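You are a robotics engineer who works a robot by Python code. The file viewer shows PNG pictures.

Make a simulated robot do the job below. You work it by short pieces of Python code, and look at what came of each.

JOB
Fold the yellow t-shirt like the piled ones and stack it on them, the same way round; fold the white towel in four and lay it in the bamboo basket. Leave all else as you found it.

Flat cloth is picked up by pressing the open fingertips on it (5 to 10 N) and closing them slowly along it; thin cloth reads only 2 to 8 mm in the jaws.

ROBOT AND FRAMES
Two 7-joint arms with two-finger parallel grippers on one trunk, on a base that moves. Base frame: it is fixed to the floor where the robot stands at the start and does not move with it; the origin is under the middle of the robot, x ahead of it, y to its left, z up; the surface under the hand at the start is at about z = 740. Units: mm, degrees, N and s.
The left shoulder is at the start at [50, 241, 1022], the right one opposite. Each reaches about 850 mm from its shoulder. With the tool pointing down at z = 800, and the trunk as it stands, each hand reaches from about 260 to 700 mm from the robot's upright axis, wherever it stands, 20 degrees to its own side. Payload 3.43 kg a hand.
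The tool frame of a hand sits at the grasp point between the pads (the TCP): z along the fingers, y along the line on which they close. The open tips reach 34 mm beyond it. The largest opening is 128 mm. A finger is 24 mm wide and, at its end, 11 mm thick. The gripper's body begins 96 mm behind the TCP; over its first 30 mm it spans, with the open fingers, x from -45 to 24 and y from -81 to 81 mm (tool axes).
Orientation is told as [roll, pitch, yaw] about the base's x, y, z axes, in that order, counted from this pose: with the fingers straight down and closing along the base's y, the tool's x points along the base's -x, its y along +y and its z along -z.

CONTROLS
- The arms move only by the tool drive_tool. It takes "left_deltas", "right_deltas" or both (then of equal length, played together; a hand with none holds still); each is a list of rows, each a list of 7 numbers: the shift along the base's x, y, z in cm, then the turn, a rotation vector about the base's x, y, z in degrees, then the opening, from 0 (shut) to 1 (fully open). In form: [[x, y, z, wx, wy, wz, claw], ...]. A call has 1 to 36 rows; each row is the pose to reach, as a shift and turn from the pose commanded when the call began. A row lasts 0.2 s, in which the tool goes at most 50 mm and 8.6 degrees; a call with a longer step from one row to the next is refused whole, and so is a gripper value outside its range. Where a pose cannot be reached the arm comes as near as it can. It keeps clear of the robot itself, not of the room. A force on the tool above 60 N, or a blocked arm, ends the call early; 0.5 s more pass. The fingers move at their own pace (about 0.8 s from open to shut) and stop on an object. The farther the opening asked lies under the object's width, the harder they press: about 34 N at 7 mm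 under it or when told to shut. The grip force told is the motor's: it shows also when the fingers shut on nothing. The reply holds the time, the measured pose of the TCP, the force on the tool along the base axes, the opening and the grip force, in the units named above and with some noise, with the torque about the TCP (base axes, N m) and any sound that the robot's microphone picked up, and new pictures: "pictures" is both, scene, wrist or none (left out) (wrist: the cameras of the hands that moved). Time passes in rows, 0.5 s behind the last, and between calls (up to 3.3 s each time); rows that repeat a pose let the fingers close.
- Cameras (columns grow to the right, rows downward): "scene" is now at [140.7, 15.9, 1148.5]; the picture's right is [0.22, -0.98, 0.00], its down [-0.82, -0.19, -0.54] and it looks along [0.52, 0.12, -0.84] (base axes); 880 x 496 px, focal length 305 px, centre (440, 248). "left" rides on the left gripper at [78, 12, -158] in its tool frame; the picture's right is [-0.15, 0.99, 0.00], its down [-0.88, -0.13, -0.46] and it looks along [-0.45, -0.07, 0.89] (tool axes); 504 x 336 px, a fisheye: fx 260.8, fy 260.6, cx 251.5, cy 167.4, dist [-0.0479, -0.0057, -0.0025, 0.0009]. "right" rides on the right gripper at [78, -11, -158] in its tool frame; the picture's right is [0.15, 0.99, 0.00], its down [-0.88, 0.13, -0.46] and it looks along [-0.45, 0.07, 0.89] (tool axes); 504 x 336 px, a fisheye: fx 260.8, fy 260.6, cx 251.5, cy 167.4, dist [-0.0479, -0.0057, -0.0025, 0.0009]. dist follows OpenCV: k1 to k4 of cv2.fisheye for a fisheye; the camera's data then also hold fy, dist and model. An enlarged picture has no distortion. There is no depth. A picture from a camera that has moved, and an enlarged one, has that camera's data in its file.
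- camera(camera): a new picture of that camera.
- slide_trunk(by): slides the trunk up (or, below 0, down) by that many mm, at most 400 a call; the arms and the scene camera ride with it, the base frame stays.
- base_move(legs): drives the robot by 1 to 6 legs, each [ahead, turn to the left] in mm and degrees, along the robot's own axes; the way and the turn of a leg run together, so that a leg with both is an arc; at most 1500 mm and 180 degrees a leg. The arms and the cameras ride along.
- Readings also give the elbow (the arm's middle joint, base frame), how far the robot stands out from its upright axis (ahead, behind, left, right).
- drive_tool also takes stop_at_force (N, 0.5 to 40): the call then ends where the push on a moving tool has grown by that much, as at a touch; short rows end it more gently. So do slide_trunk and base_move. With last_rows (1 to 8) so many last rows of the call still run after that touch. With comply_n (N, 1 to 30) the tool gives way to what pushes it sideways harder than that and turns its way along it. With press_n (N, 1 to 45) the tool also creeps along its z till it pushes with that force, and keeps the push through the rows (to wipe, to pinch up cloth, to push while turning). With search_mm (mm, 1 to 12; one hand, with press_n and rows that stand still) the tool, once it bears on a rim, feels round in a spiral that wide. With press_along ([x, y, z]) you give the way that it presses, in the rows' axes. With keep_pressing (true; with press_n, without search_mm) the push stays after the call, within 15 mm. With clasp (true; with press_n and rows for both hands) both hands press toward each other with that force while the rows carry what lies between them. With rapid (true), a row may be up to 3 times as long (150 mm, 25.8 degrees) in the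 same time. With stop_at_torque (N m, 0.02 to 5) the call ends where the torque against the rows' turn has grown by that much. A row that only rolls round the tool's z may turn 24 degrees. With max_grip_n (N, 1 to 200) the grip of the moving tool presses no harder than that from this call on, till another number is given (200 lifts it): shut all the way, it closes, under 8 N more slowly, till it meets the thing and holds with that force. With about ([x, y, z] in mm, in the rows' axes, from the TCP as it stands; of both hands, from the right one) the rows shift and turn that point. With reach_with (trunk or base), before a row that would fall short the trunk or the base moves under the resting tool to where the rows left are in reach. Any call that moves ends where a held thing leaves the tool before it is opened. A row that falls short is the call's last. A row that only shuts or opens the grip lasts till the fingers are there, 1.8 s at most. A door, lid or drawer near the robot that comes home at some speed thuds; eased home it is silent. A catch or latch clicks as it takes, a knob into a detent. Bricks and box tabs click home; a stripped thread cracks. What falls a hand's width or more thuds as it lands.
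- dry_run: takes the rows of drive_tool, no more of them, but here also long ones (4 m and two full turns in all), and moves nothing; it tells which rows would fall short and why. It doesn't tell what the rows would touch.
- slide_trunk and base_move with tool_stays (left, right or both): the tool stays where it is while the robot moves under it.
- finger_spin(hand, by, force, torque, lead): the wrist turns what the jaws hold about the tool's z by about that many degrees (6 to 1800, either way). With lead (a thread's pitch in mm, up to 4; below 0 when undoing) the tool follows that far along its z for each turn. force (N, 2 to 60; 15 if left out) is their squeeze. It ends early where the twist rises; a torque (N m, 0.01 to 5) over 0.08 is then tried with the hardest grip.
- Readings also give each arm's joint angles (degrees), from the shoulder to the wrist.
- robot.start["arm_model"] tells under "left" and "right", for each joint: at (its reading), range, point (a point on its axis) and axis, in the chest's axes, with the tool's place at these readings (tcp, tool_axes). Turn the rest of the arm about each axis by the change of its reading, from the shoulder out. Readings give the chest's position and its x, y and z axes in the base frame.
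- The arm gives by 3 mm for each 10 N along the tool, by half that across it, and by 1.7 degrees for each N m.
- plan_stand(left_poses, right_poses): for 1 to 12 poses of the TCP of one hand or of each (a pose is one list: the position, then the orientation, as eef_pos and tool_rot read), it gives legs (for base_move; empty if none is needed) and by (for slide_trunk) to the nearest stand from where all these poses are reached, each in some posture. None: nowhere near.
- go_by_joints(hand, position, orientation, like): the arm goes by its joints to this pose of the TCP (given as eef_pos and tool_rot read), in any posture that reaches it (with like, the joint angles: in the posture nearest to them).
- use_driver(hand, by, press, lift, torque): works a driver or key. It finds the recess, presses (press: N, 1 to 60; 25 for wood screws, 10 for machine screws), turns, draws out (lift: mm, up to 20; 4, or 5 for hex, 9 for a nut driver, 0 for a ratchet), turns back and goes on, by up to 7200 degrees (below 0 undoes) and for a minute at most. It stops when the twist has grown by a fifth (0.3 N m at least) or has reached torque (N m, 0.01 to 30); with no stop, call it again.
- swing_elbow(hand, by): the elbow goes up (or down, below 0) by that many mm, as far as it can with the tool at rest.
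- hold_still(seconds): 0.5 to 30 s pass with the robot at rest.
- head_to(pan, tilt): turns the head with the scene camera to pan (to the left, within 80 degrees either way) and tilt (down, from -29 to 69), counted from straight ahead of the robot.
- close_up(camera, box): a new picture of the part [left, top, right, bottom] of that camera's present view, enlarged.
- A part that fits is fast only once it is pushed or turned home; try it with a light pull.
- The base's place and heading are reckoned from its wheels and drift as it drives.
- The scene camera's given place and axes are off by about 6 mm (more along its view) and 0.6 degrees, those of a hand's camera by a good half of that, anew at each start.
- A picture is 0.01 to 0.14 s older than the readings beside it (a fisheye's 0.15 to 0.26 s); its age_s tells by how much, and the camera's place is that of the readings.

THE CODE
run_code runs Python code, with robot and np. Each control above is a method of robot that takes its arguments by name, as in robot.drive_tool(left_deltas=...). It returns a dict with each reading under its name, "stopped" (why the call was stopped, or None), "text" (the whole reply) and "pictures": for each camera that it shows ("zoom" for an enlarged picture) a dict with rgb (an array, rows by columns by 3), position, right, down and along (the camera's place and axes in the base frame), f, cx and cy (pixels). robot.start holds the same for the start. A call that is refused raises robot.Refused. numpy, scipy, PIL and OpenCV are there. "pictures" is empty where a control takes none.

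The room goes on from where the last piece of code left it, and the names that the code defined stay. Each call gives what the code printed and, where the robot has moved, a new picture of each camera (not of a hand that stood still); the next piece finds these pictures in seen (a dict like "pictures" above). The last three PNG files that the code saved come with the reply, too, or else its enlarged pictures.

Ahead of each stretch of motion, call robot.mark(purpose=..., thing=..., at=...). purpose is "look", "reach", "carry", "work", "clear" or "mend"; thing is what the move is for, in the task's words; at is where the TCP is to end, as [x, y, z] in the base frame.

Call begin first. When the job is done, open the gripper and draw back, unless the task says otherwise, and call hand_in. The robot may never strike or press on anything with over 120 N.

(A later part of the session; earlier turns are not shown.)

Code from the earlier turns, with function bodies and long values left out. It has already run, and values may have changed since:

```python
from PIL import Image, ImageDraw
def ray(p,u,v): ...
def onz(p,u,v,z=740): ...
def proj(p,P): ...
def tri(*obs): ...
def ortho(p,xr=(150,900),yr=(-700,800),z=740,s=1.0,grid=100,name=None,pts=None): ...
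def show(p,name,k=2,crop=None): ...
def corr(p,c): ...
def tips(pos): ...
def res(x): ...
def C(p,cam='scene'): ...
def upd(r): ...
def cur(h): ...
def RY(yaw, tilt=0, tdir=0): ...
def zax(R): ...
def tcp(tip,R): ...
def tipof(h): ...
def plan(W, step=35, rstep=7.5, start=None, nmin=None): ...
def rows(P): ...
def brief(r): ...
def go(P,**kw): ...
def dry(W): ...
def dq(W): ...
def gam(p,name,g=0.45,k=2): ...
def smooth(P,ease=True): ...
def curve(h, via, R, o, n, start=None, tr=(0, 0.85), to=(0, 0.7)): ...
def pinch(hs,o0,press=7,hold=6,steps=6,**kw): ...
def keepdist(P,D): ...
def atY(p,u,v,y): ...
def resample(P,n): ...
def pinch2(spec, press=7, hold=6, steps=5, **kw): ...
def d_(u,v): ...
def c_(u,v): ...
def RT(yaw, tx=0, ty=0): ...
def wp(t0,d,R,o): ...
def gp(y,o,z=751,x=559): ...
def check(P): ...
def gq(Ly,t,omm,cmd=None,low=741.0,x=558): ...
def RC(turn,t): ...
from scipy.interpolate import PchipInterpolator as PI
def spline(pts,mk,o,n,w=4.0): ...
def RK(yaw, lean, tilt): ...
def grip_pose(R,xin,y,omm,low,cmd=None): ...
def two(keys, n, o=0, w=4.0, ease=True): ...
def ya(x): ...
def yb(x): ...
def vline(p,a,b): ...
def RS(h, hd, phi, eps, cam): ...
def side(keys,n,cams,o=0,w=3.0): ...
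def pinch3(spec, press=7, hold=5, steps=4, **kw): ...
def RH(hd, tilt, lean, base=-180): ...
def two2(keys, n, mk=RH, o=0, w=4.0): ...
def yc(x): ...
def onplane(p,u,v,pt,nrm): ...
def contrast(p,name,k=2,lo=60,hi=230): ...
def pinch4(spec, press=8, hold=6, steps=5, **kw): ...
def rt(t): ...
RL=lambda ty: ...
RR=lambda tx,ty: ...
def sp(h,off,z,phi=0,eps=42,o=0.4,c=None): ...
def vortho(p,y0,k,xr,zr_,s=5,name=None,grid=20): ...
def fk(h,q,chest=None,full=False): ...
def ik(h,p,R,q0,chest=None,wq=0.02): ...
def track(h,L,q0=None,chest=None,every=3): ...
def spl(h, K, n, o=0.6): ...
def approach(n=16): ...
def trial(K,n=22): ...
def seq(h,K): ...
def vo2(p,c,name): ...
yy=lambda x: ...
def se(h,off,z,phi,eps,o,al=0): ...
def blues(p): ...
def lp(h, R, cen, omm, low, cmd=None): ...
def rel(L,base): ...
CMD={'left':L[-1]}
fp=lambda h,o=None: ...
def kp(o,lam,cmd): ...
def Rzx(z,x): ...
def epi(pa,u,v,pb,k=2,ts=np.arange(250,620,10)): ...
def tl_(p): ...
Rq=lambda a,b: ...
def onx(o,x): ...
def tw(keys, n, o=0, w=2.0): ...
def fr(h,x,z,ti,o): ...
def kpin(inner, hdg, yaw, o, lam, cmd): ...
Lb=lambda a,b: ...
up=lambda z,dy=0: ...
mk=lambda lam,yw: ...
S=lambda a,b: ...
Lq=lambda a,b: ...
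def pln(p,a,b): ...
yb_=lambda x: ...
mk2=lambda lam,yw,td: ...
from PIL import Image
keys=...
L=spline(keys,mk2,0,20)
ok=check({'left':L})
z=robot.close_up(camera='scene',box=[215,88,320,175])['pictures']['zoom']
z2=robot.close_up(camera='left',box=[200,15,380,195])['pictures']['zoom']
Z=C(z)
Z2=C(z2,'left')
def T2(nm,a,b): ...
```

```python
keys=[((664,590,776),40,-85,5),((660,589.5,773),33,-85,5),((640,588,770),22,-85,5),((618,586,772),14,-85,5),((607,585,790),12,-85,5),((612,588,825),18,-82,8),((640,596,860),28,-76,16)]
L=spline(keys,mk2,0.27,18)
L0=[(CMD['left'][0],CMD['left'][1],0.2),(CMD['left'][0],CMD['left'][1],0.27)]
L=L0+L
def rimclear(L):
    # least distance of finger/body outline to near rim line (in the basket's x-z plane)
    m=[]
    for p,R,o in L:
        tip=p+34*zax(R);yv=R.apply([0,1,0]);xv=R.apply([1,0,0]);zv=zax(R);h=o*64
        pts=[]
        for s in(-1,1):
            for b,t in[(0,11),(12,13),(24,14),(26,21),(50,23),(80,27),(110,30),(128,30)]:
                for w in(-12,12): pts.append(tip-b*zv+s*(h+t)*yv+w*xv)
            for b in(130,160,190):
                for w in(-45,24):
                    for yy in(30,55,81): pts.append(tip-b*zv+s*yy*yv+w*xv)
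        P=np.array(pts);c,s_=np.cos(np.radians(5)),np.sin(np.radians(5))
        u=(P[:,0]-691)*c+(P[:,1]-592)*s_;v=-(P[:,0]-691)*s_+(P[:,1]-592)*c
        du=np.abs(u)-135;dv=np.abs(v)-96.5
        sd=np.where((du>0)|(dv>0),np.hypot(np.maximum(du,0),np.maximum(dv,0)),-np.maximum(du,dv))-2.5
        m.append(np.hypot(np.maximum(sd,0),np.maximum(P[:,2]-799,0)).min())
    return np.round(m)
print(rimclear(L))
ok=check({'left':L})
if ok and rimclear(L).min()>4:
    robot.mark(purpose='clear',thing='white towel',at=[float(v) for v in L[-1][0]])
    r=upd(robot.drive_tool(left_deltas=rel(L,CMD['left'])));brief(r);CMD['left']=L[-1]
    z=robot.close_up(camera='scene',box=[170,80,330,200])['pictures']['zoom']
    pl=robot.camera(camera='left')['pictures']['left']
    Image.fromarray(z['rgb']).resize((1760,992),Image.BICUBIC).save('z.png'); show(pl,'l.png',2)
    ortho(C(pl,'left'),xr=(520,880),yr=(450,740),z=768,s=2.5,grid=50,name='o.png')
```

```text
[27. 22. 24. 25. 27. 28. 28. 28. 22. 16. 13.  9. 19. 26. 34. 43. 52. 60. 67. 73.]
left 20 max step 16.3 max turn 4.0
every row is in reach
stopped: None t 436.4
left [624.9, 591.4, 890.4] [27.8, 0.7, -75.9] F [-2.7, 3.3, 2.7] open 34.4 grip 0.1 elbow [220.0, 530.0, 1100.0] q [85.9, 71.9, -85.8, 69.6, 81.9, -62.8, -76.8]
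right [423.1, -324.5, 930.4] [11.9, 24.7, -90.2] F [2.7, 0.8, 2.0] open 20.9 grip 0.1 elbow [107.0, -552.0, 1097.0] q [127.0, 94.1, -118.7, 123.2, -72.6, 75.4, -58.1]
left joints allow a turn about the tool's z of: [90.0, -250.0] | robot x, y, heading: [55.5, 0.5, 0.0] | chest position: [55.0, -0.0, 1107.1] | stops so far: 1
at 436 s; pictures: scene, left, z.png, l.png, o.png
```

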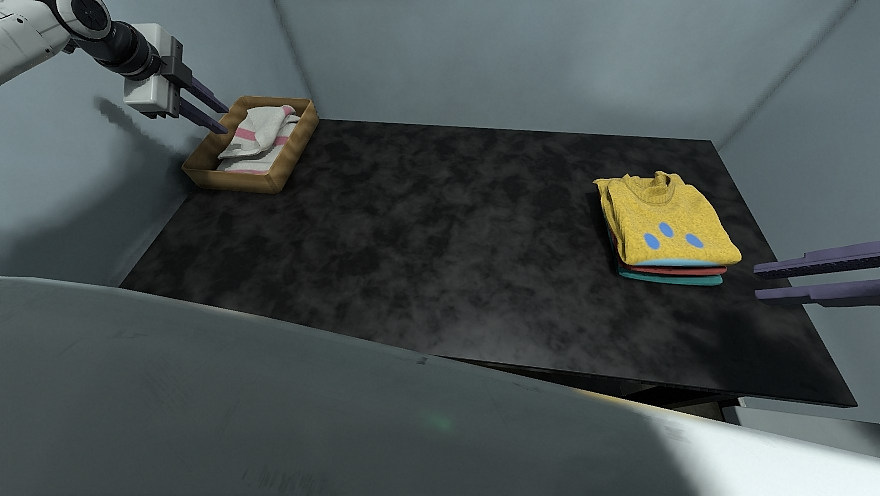

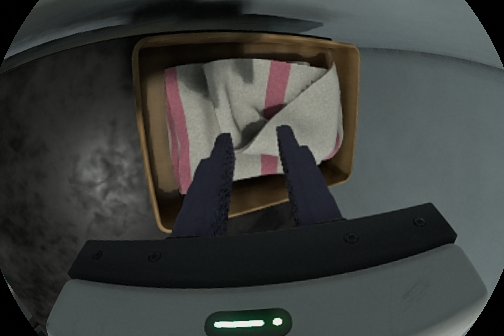

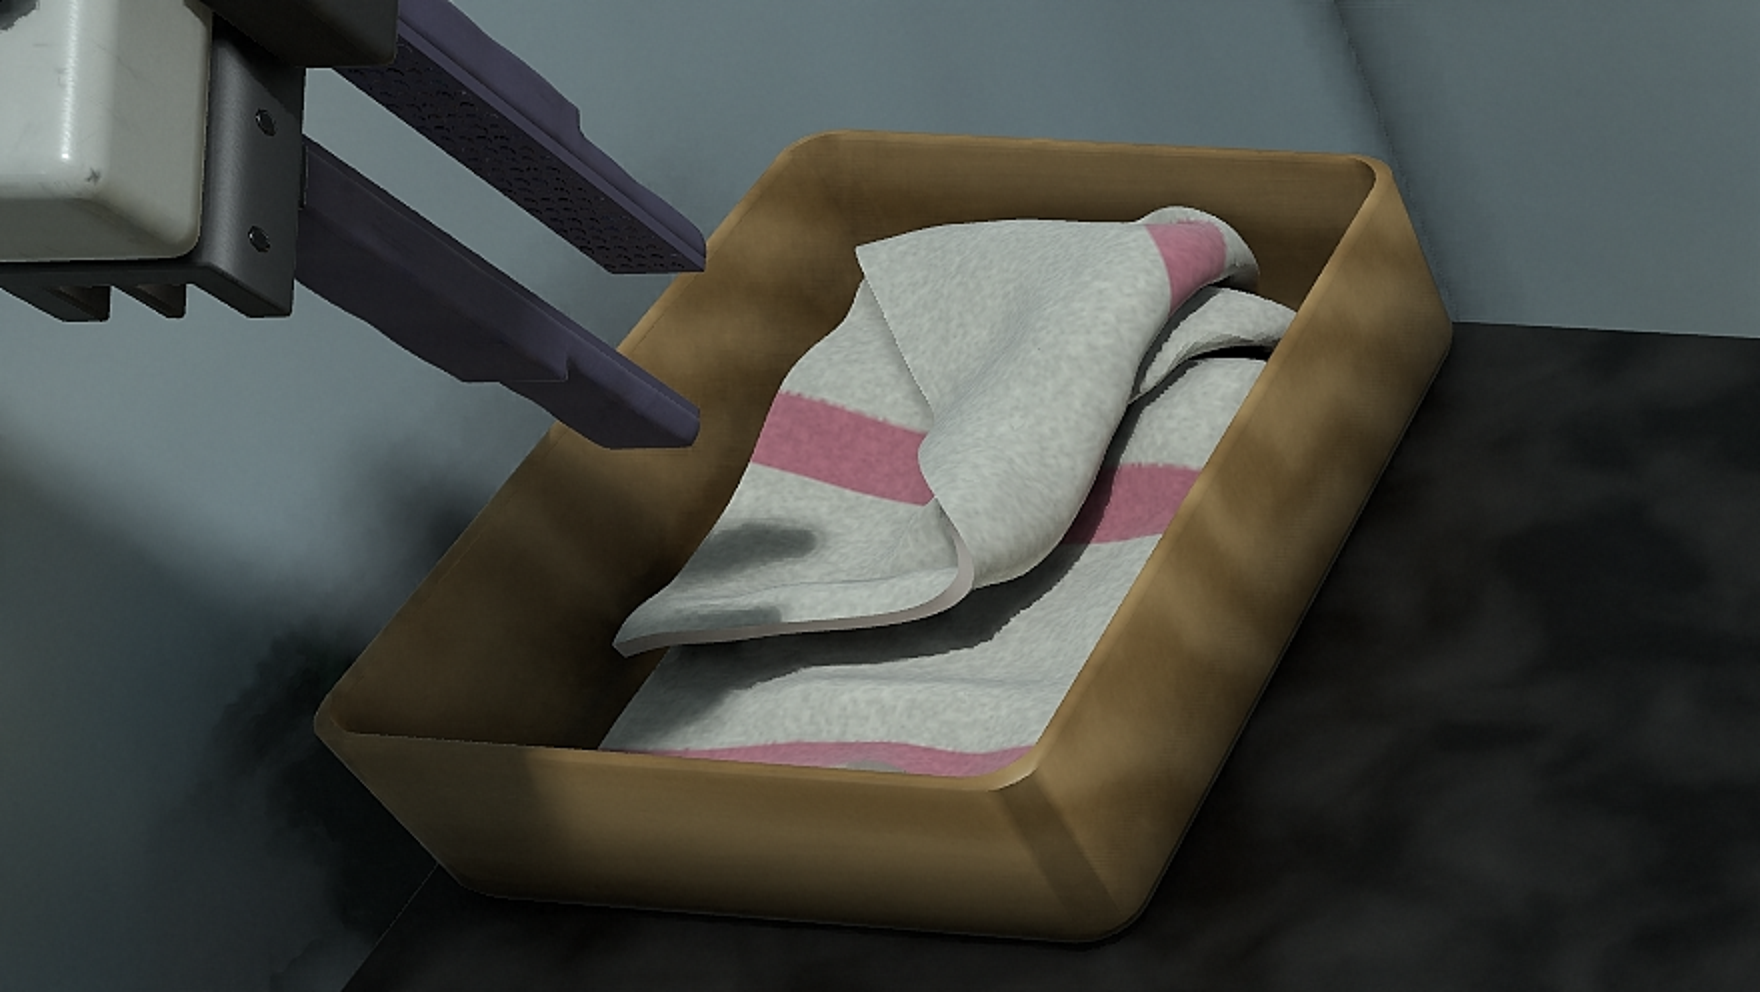

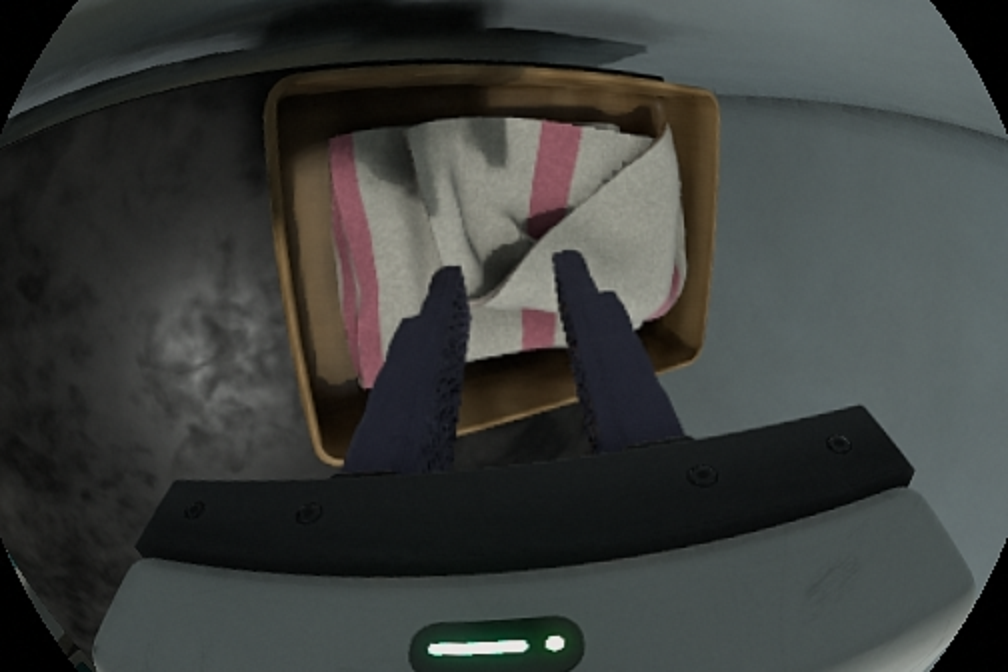

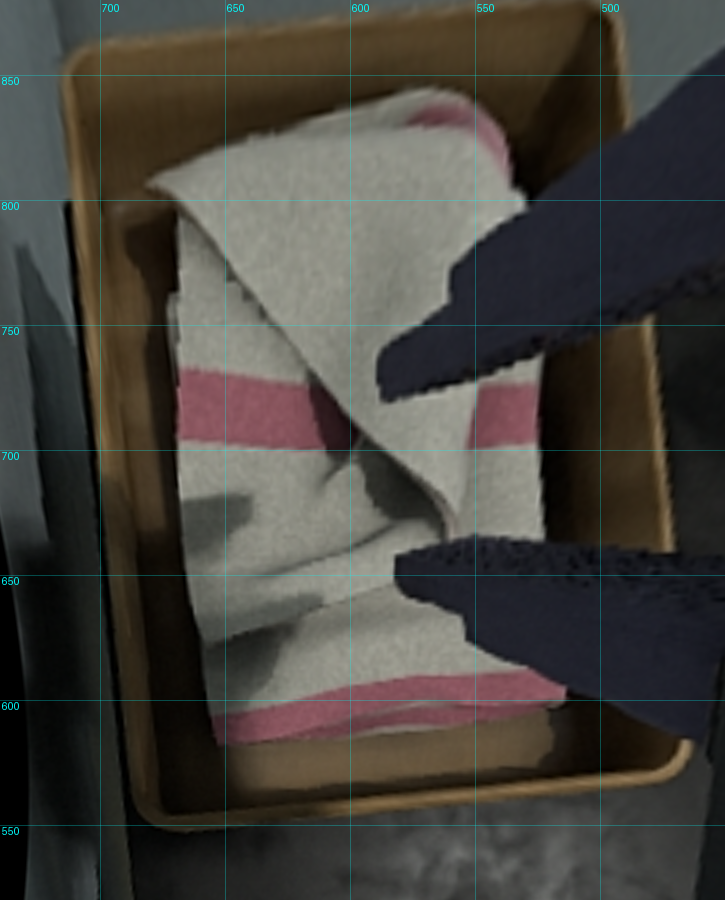

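```python
z2=robot.close_up(camera='left',box=[150,20,360,205])['pictures']['zoom']
Image.fromarray(z2['rgb']).resize((1260,1260),Image.BICUBIC).save('z2.png')
Z=C(z);Z2=C(z2,'left')
ortho(Z,xr=(520,880),yr=(450,740),z=780,s=2.5,grid=50,name='o1.png');ortho(Z2,xr=(520,880),yr=(450,740),z=780,s=2.5,grid=50,name='o2.png')
```

```text
at 436 s; pictures: z2.png, o1.png, o2.png
```

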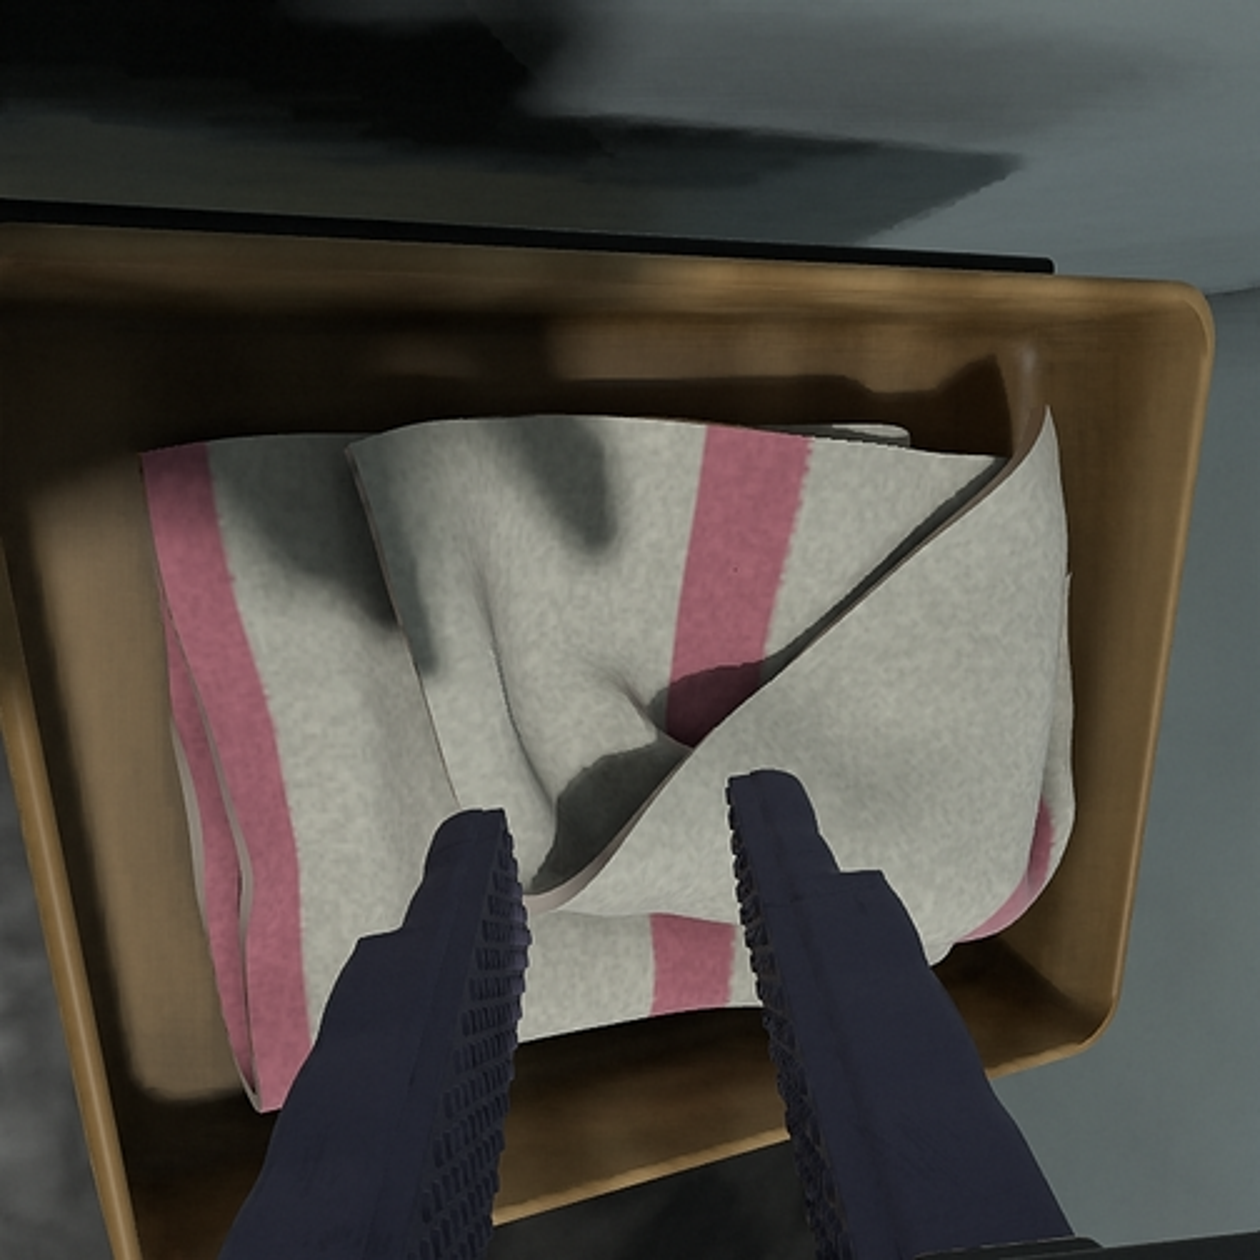

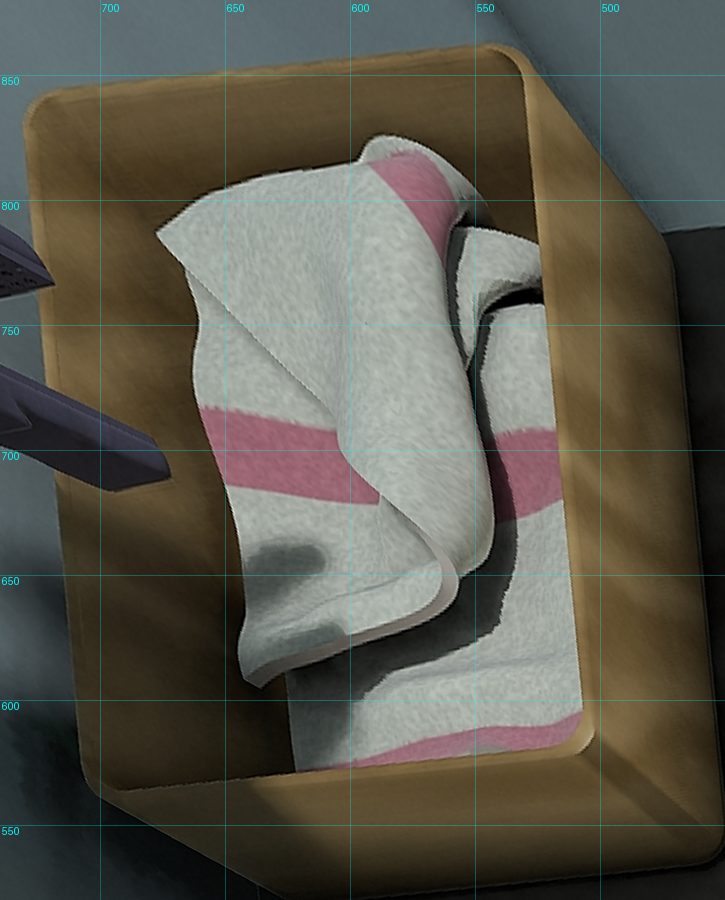

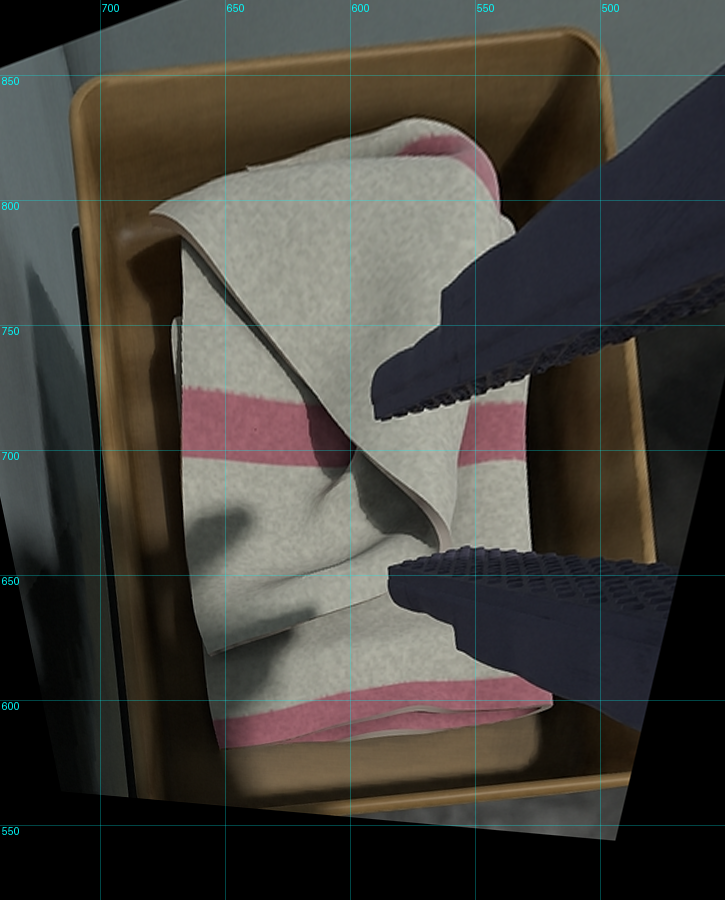

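```python
Z2a=Z2; PLa=C(pl,'left')
def lowA(A,h,lam,o,cmd=None):
    R=RY(h-90,lam,h);hv=np.array([np.cos(np.radians(h)),np.sin(np.radians(h)),0]);c=hv*np.cos(np.radians(lam))+np.array([0,0,np.sin(np.radians(lam))])
    return (tcp(np.array(A,float)+c*o/2,R),R,(o if cmd is None else cmd)/128)
g=lowA((662,602,796),0,48,34.5)
L=curve('left',[g[0]],g[1],g[2],8,start=CMD['left'])
print(rimclear(L));print(g[0]+g[1].apply([78,12,-158]))
ok=check({'left':L})
if ok and rimclear(L).min()>4:
    robot.mark(purpose='mend',thing='white towel',at=[float(v) for v in L[-1][0]])
    r=upd(robot.drive_tool(left_deltas=rel(L,CMD['left'])));brief(r);CMD['left']=L[-1]
    z2=robot.close_up(camera='left',box=[190,30,380,220])['pictures']['zoom'];Z2=C(z2,'left')
    Image.fromarray(z2['rgb']).resize((1260,1260),Image.BICUBIC).save('z2.png')
    ortho(Z2,xr=(600,860),yr=(500,720),z=780,s=4,grid=25,name='o2.png');ortho(Z2a,xr=(600,860),yr=(500,720),z=780,s=4,grid=25,name='o1.png')
    print(Z2['position'],Z2a['position'])
```

```text
[71. 67. 64. 61. 56. 50. 43. 40.]
[773.7 524.  734.8]
left 8 max step 9.7 max turn 3.7
every row is in reach
stopped: None t 438.3
left [648.8, 601.7, 831.3] [48.0, 0.0, -90.0] F [-4.7, 2.2, 3.1] open 34.4 grip 0.0 elbow [192.0, 538.0, 1074.0] q [67.6, 76.2, -83.7, 67.8, 105.8, -26.8, -109.2]
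right [423.2, -324.5, 930.3] [11.8, 24.7, -90.2] F [2.7, 0.9, 2.0] open 20.9 grip 0.0 elbow [107.0, -552.0, 1097.0] q [126.9, 94.1, -118.7, 123.2, -72.6, 75.4, -58.1]
left joints allow a turn about the tool's z of: [60.0, -300.0] | robot x, y, heading: [55.5, 0.5, 0.0] | chest position: [55.2, -0.0, 1107.1] | stops so far: 1
[538.7 677.4 942.2] [ 543.8  647.2 1033.2]
at 438 s; pictures: scene, left, z2.png, o2.png, o1.png
```

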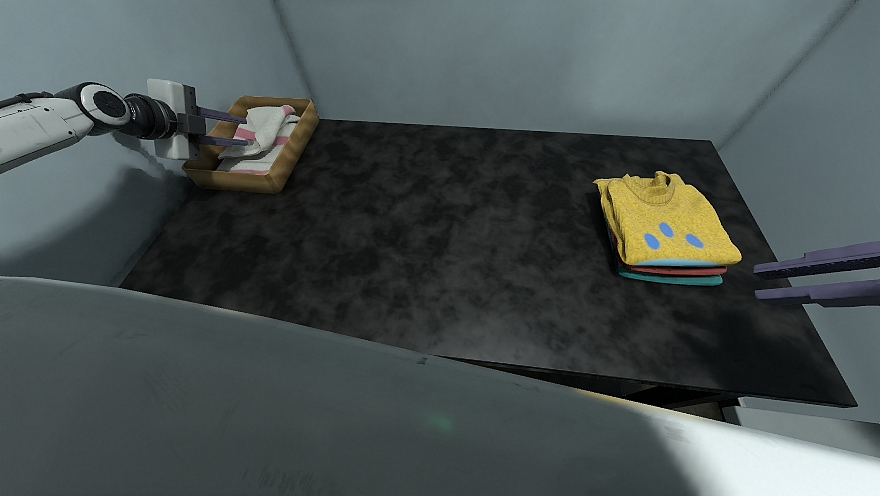

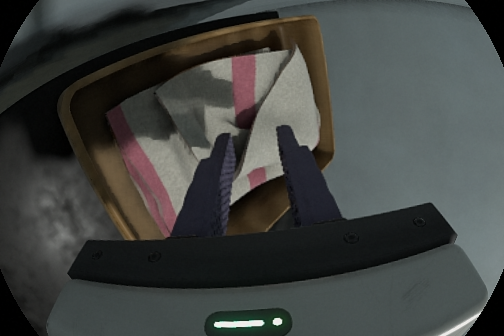

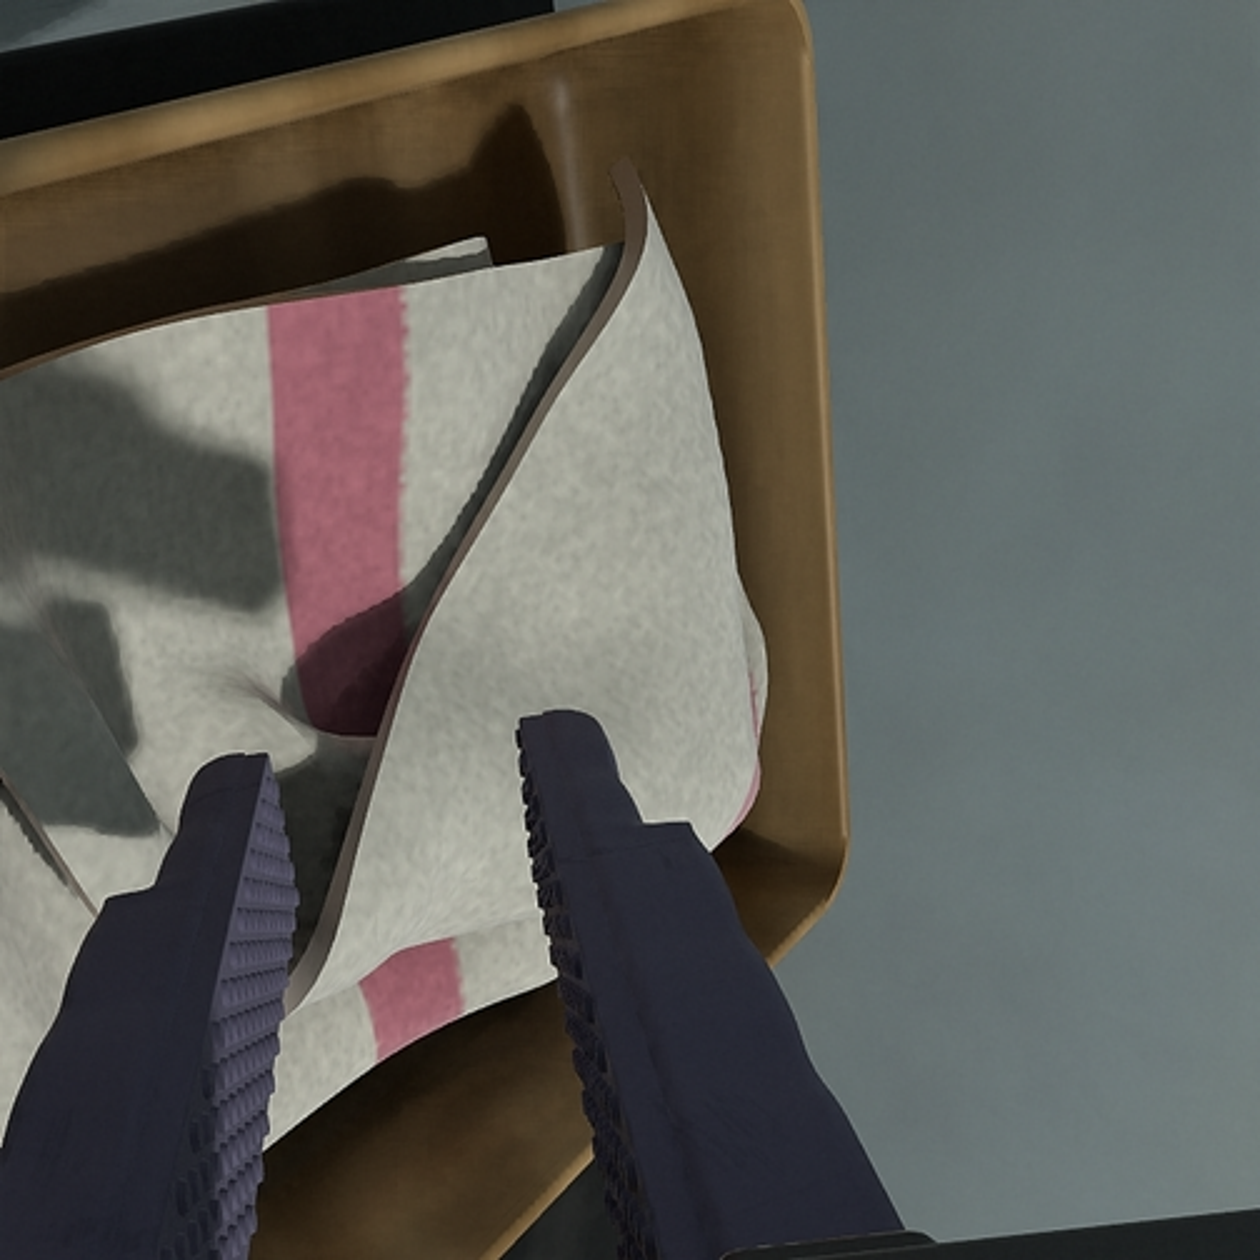

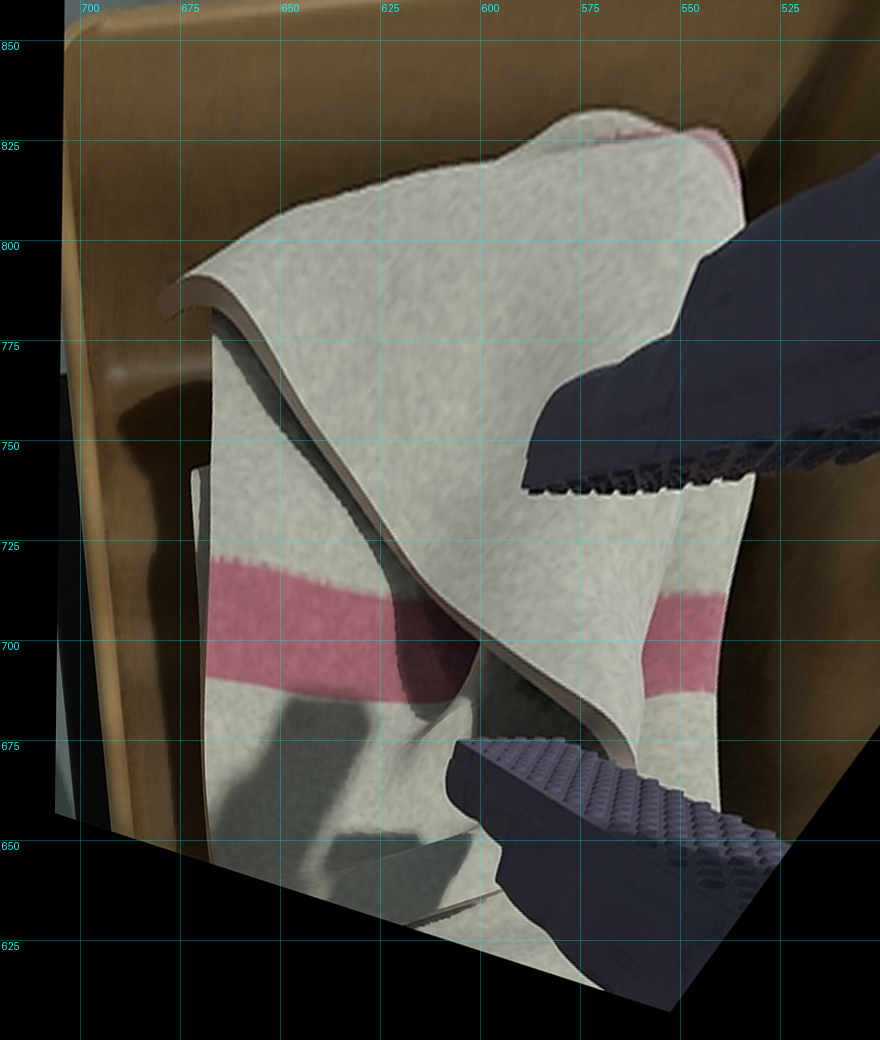

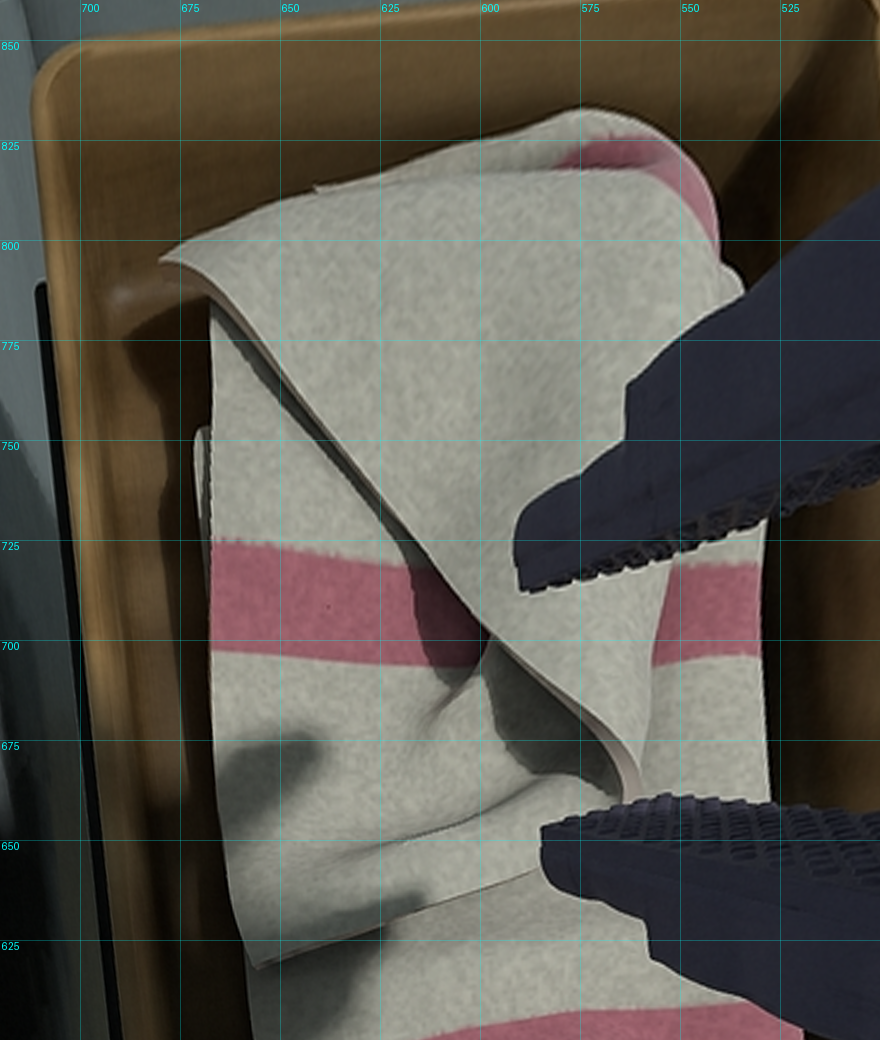

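```python
def rimclear(L):
    m=[]
    for p,R,o in L:
        tip=p+34*zax(R);yv=R.apply([0,1,0]);xv=R.apply([-1,0,0]);zv=zax(R);h=o*64
        pts=[]
        for s in(-1,1):
            for b,t in[(0,11),(12,13),(24,14),(26,21),(38,22),(50,23),(65,25),(80,27),(95,29),(110,30),(128,30)]:
                for w in(-12,0,12): pts.append(tip-b*zv+s*(h+t)*yv+w*xv)
            for b in(130,140,150,160,175,190):
                for w in(-45,-20,0,24):
                    for yy in(30,42,55,68,81): pts.append(tip-b*zv+s*yy*yv+w*xv)
        P=np.array(pts);c,s_=np.cos(np.radians(5)),np.sin(np.radians(5))
        u=(P[:,0]-691)*c+(P[:,1]-592)*s_;v=-(P[:,0]-691)*s_+(P[:,1]-592)*c
        du=np.abs(u)-135;dv=np.abs(v)-96.5
        sd=np.where((du>0)|(dv>0),np.hypot(np.maximum(du,0),np.maximum(dv,0)),-np.maximum(du,dv))-2.5
        m.append(np.hypot(np.maximum(sd,0),np.maximum(P[:,2]-799,0)).min())
    return np.round(m)
K=np.array([[662,602,796,0,48],[686,610,779,0,46],[701,613,768.5,0,45],[720,616,768,1,46],[740,620,770,3,49],[757,624,773,5,52]],float)
s=np.r_[0,np.cumsum(np.linalg.norm(np.diff(K[:,:3],axis=0),axis=1))];f=PI(s,K)
L=[lowA(f(t)[:3],f(t)[3],f(t)[4],34.5) for t in np.linspace(0,s[-1],15)[1:]]
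print(rimclear(L))
ok=check({'left':L})
if ok and rimclear(L).min()>8:
    robot.mark(purpose='mend',thing='white towel',at=[float(v) for v in L[-1][0]])
    r=upd(robot.drive_tool(left_deltas=rel(L,CMD['left'])));brief(r);CMD['left']=L[-1]
    z2=robot.close_up(camera='left',box=[170,40,350,220])['pictures']['zoom'];Z2=C(z2,'left')
    Image.fromarray(z2['rgb']).resize((1008,1008),Image.BICUBIC).save('z2.png')
    z=robot.close_up(camera='scene',box=[215,88,320,175])['pictures']['zoom'];Z=C(z);Image.fromarray(z['rgb']).save('z.png')
```

```text
[40. 34. 29. 24. 20. 17. 18. 21. 26. 30. 32. 35. 38. 37.]
left 14 max step 8.2 max turn 1.6
every row is in reach
stopped: None t 441.5
left [740.2, 622.5, 807.0] [51.8, 0.1, -85.0] F [-4.8, 1.7, 3.7] open 34.4 grip 0.1 elbow [297.0, 472.0, 1027.0] q [65.7, 51.5, -72.7, 29.6, 114.9, -29.3, -129.0]
right [423.0, -324.4, 930.3] [11.8, 24.7, -90.2] F [2.5, 0.8, 1.7] open 20.9 grip 0.2 elbow [107.0, -552.0, 1097.0] q [126.9, 94.1, -118.7, 123.3, -72.6, 75.4, -58.1]
left joints allow a turn about the tool's z of: [40.0, -310.0] | robot x, y, heading: [55.5, 0.5, 0.0] | chest position: [55.0, -0.0, 1107.1] | stops so far: 1
at 441 s; pictures: scene, left, z2.png, z.png
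```

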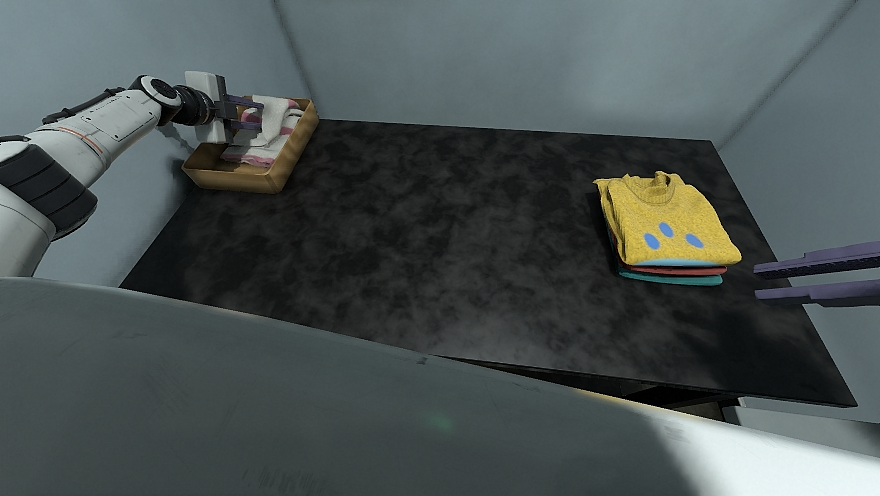

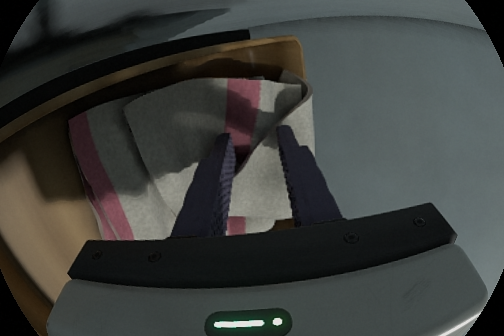

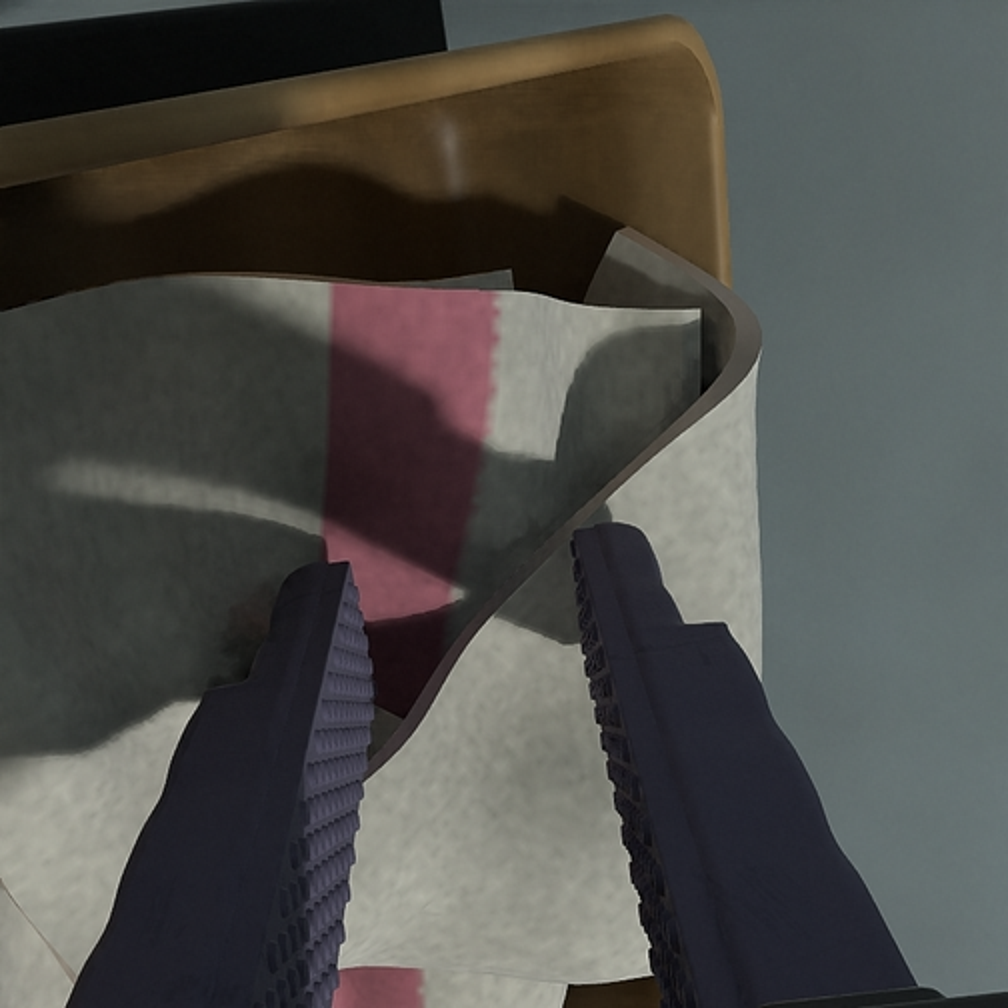

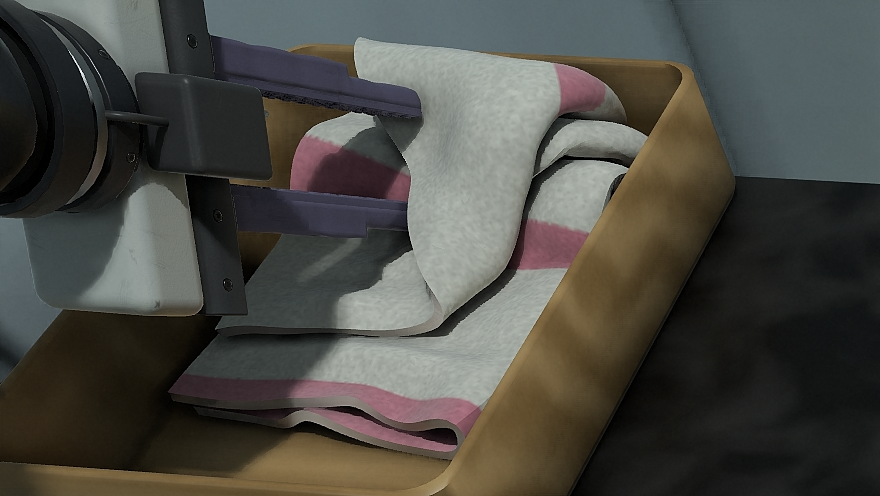

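```python
def curve3(Pa,ca,Pb,cb):
    cb=np.array(cb,float);s=np.r_[0,np.cumsum(np.linalg.norm(np.diff(cb,axis=0),axis=1))];t=np.linspace(0,s[-1],300)
    B=np.c_[np.interp(t,s,cb[:,0]),np.interp(t,s,cb[:,1])];out=[]
    for a in ca:
        res=[tri((Pa,*a),(Pb,*b)) for b in B];e=np.array([q[1][0] for q in res]);k=np.argmin(e);out.append((res[k][0],e[k],B[k].round()))
    return out
ea=[(365,778),(405,735),(440,680),(480,620),(540,555),(600,500),(680,435),(745,375),(755,330)]
eb=[(445,322),(425,285),(410,245),(407,200),(408,170),(385,130),(357,80),(356,40)]
p,R,o=cur('left');tip=tipof('left');M=R.as_matrix()@np.diag([-1,1,-1])
for q,e,b in curve3(Z2,[(u/2,v/2) for u,v in ea],Z,eb): print(q,e,b,'tool',((q-tip)@M).round())
print(M.round(2),tip)
for nm,a,b in [('L2 corner right',(460,432),None),('L1 corner right',(455,458),None),('L2 corner left',(172,395),None),('L3 corner',(217,330),None)]:
    print(nm,[onz(Z,*a,zz).round() for zz in (747,755,765,775)])
I=Image.fromarray(z['rgb']).resize((1760,992),Image.BICUBIC);D=ImageDraw.Draw(I)
for sg in(-1,1):
    pts=[tip+M@np.array([x,sg*17.2,zz]) for x,zz in[(-12,-40),(-12,0),(12,0),(12,-40)]]
    uv=[tuple(2*float(w) for w in proj(Z,q)) for q in pts];D.line(uv,fill=(0,255,0),width=2)
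I.crop((400,0,1400,900)).save('z.png')
```

```text
[739.9 605.5 784.4] 0.1 [407. 198.] tool [-17. -19. -21.]
[748.6 609.6 785.7] 0.1 [408. 182.] tool [-14. -12. -15.]
[758.  615.6 786.2] 0.0 [406. 166.] tool [-8. -6. -8.]
[765.7 623.8 789.3] 0.0 [395. 147.] tool [-1.  2. -3.]
[774.4 632.9 795.7] 0.0 [379. 119.] tool [ 7. 13.  0.]
[781.9 640.5 802.6] 0.0 [364.  93.] tool [14. 23.  3.]
[795.5 648.3 809.6] 0.0 [356.  58.] tool [21. 37.  9.]
[807.9 655.3 812.3] 2.1 [356.  40.] tool [27. 48. 18.]
[814.1 661.2 809.6] 3.4 [356.  40.] tool [32. 50. 25.]
[[-0.1  0.6  0.8]
 [ 1.   0.1  0.1]
 [ 0.   0.8 -0.6]] [766.8 624.9 786. ]
L2 corner right [array([645., 547., 747.]), array([638., 539., 755.]), array([629., 528., 765.]), array([620., 517., 775.])]
L1 corner right [array([631., 541., 747.]), array([624., 533., 755.]), array([615., 522., 765.]), array([606., 512., 775.])]
L2 corner left [array([642., 681., 747.]), array([635., 671., 755.]), array([625., 657., 765.]), array([616., 644., 775.])]
L3 corner [array([683., 687., 747.]), array([675., 676., 755.]), array([665., 663., 765.]), array([655., 649., 775.])]
at 441 s; pictures: z.png
```

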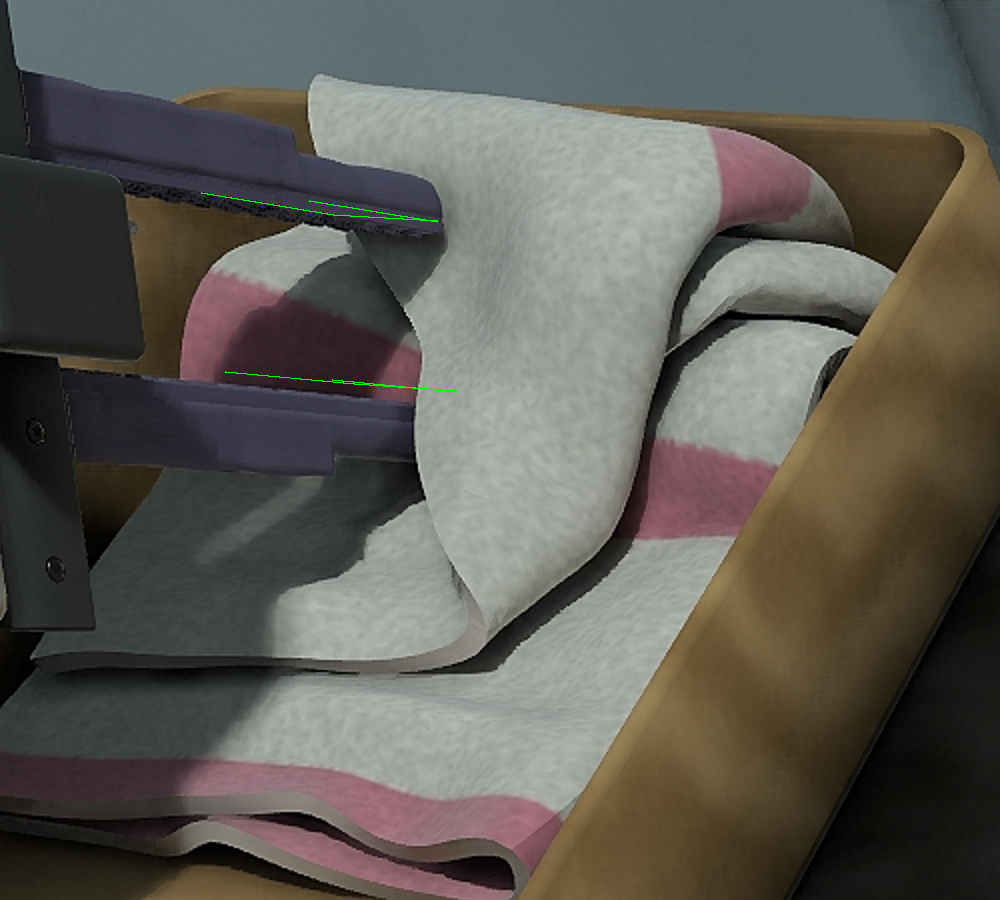

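```python
def tp(t,lam,h,o): 
    R=RY(h-90,lam,h);return (tcp(t,R),R,o)
L=[tp((772,621,787),52.5,6.5,34.5/128),tp((778,617.5,787),53,8,34.5/128),tp((782,616,786),54,10,0.17),tp((783,616,786),54,10,0.08),tp((783,616,786),54,10,0),tp((783,616,786),54,10,0),tp((783,616,786),54,10,0)]
print(rimclear(L))
ok=check({'left':L})
if ok and rimclear(L).min()>8:
    robot.mark(purpose='mend',thing='white towel',at=[float(v) for v in L[-1][0]])
    r=upd(robot.drive_tool(left_deltas=rel(L,CMD['left'])));brief(r);CMD['left']=L[-1]
    z2=robot.close_up(camera='left',box=[170,40,350,220])['pictures']['zoom'];Z2=C(z2,'left')
    Image.fromarray(z2['rgb']).resize((1008,1008),Image.BICUBIC).save('z2.png')
    z=robot.close_up(camera='scene',box=[215,88,320,175])['pictures']['zoom'];Z=C(z);Image.fromarray(z['rgb']).save('z.png')
```

```text
[33. 28. 26. 28. 31. 31. 31.]
left 7 max step 7.3 max turn 2.2
every row is in reach
stopped: None t 443.9
left [756.0, 611.2, 806.5] [53.8, -0.1, -79.9] F [-5.0, 0.6, 3.8] open 8.6 grip 23.6 elbow [302.0, 469.0, 1032.0] q [68.4, 50.8, -83.2, 33.5, 110.1, -20.7, -112.8]
right [422.9, -324.5, 930.4] [11.9, 24.7, -90.2] F [2.4, 1.0, 1.7] open 20.9 grip 0.0 elbow [107.0, -552.0, 1097.0] q [126.9, 94.1, -118.8, 123.3, -72.7, 75.3, -58.1]
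left joints allow a turn about the tool's z of: [60.0, -310.0] | robot x, y, heading: [55.5, 0.5, 0.0] | chest position: [54.8, -0.0, 1108.0] | stops so far: 1
at 444 s; pictures: scene, left, z2.png, z.png
```

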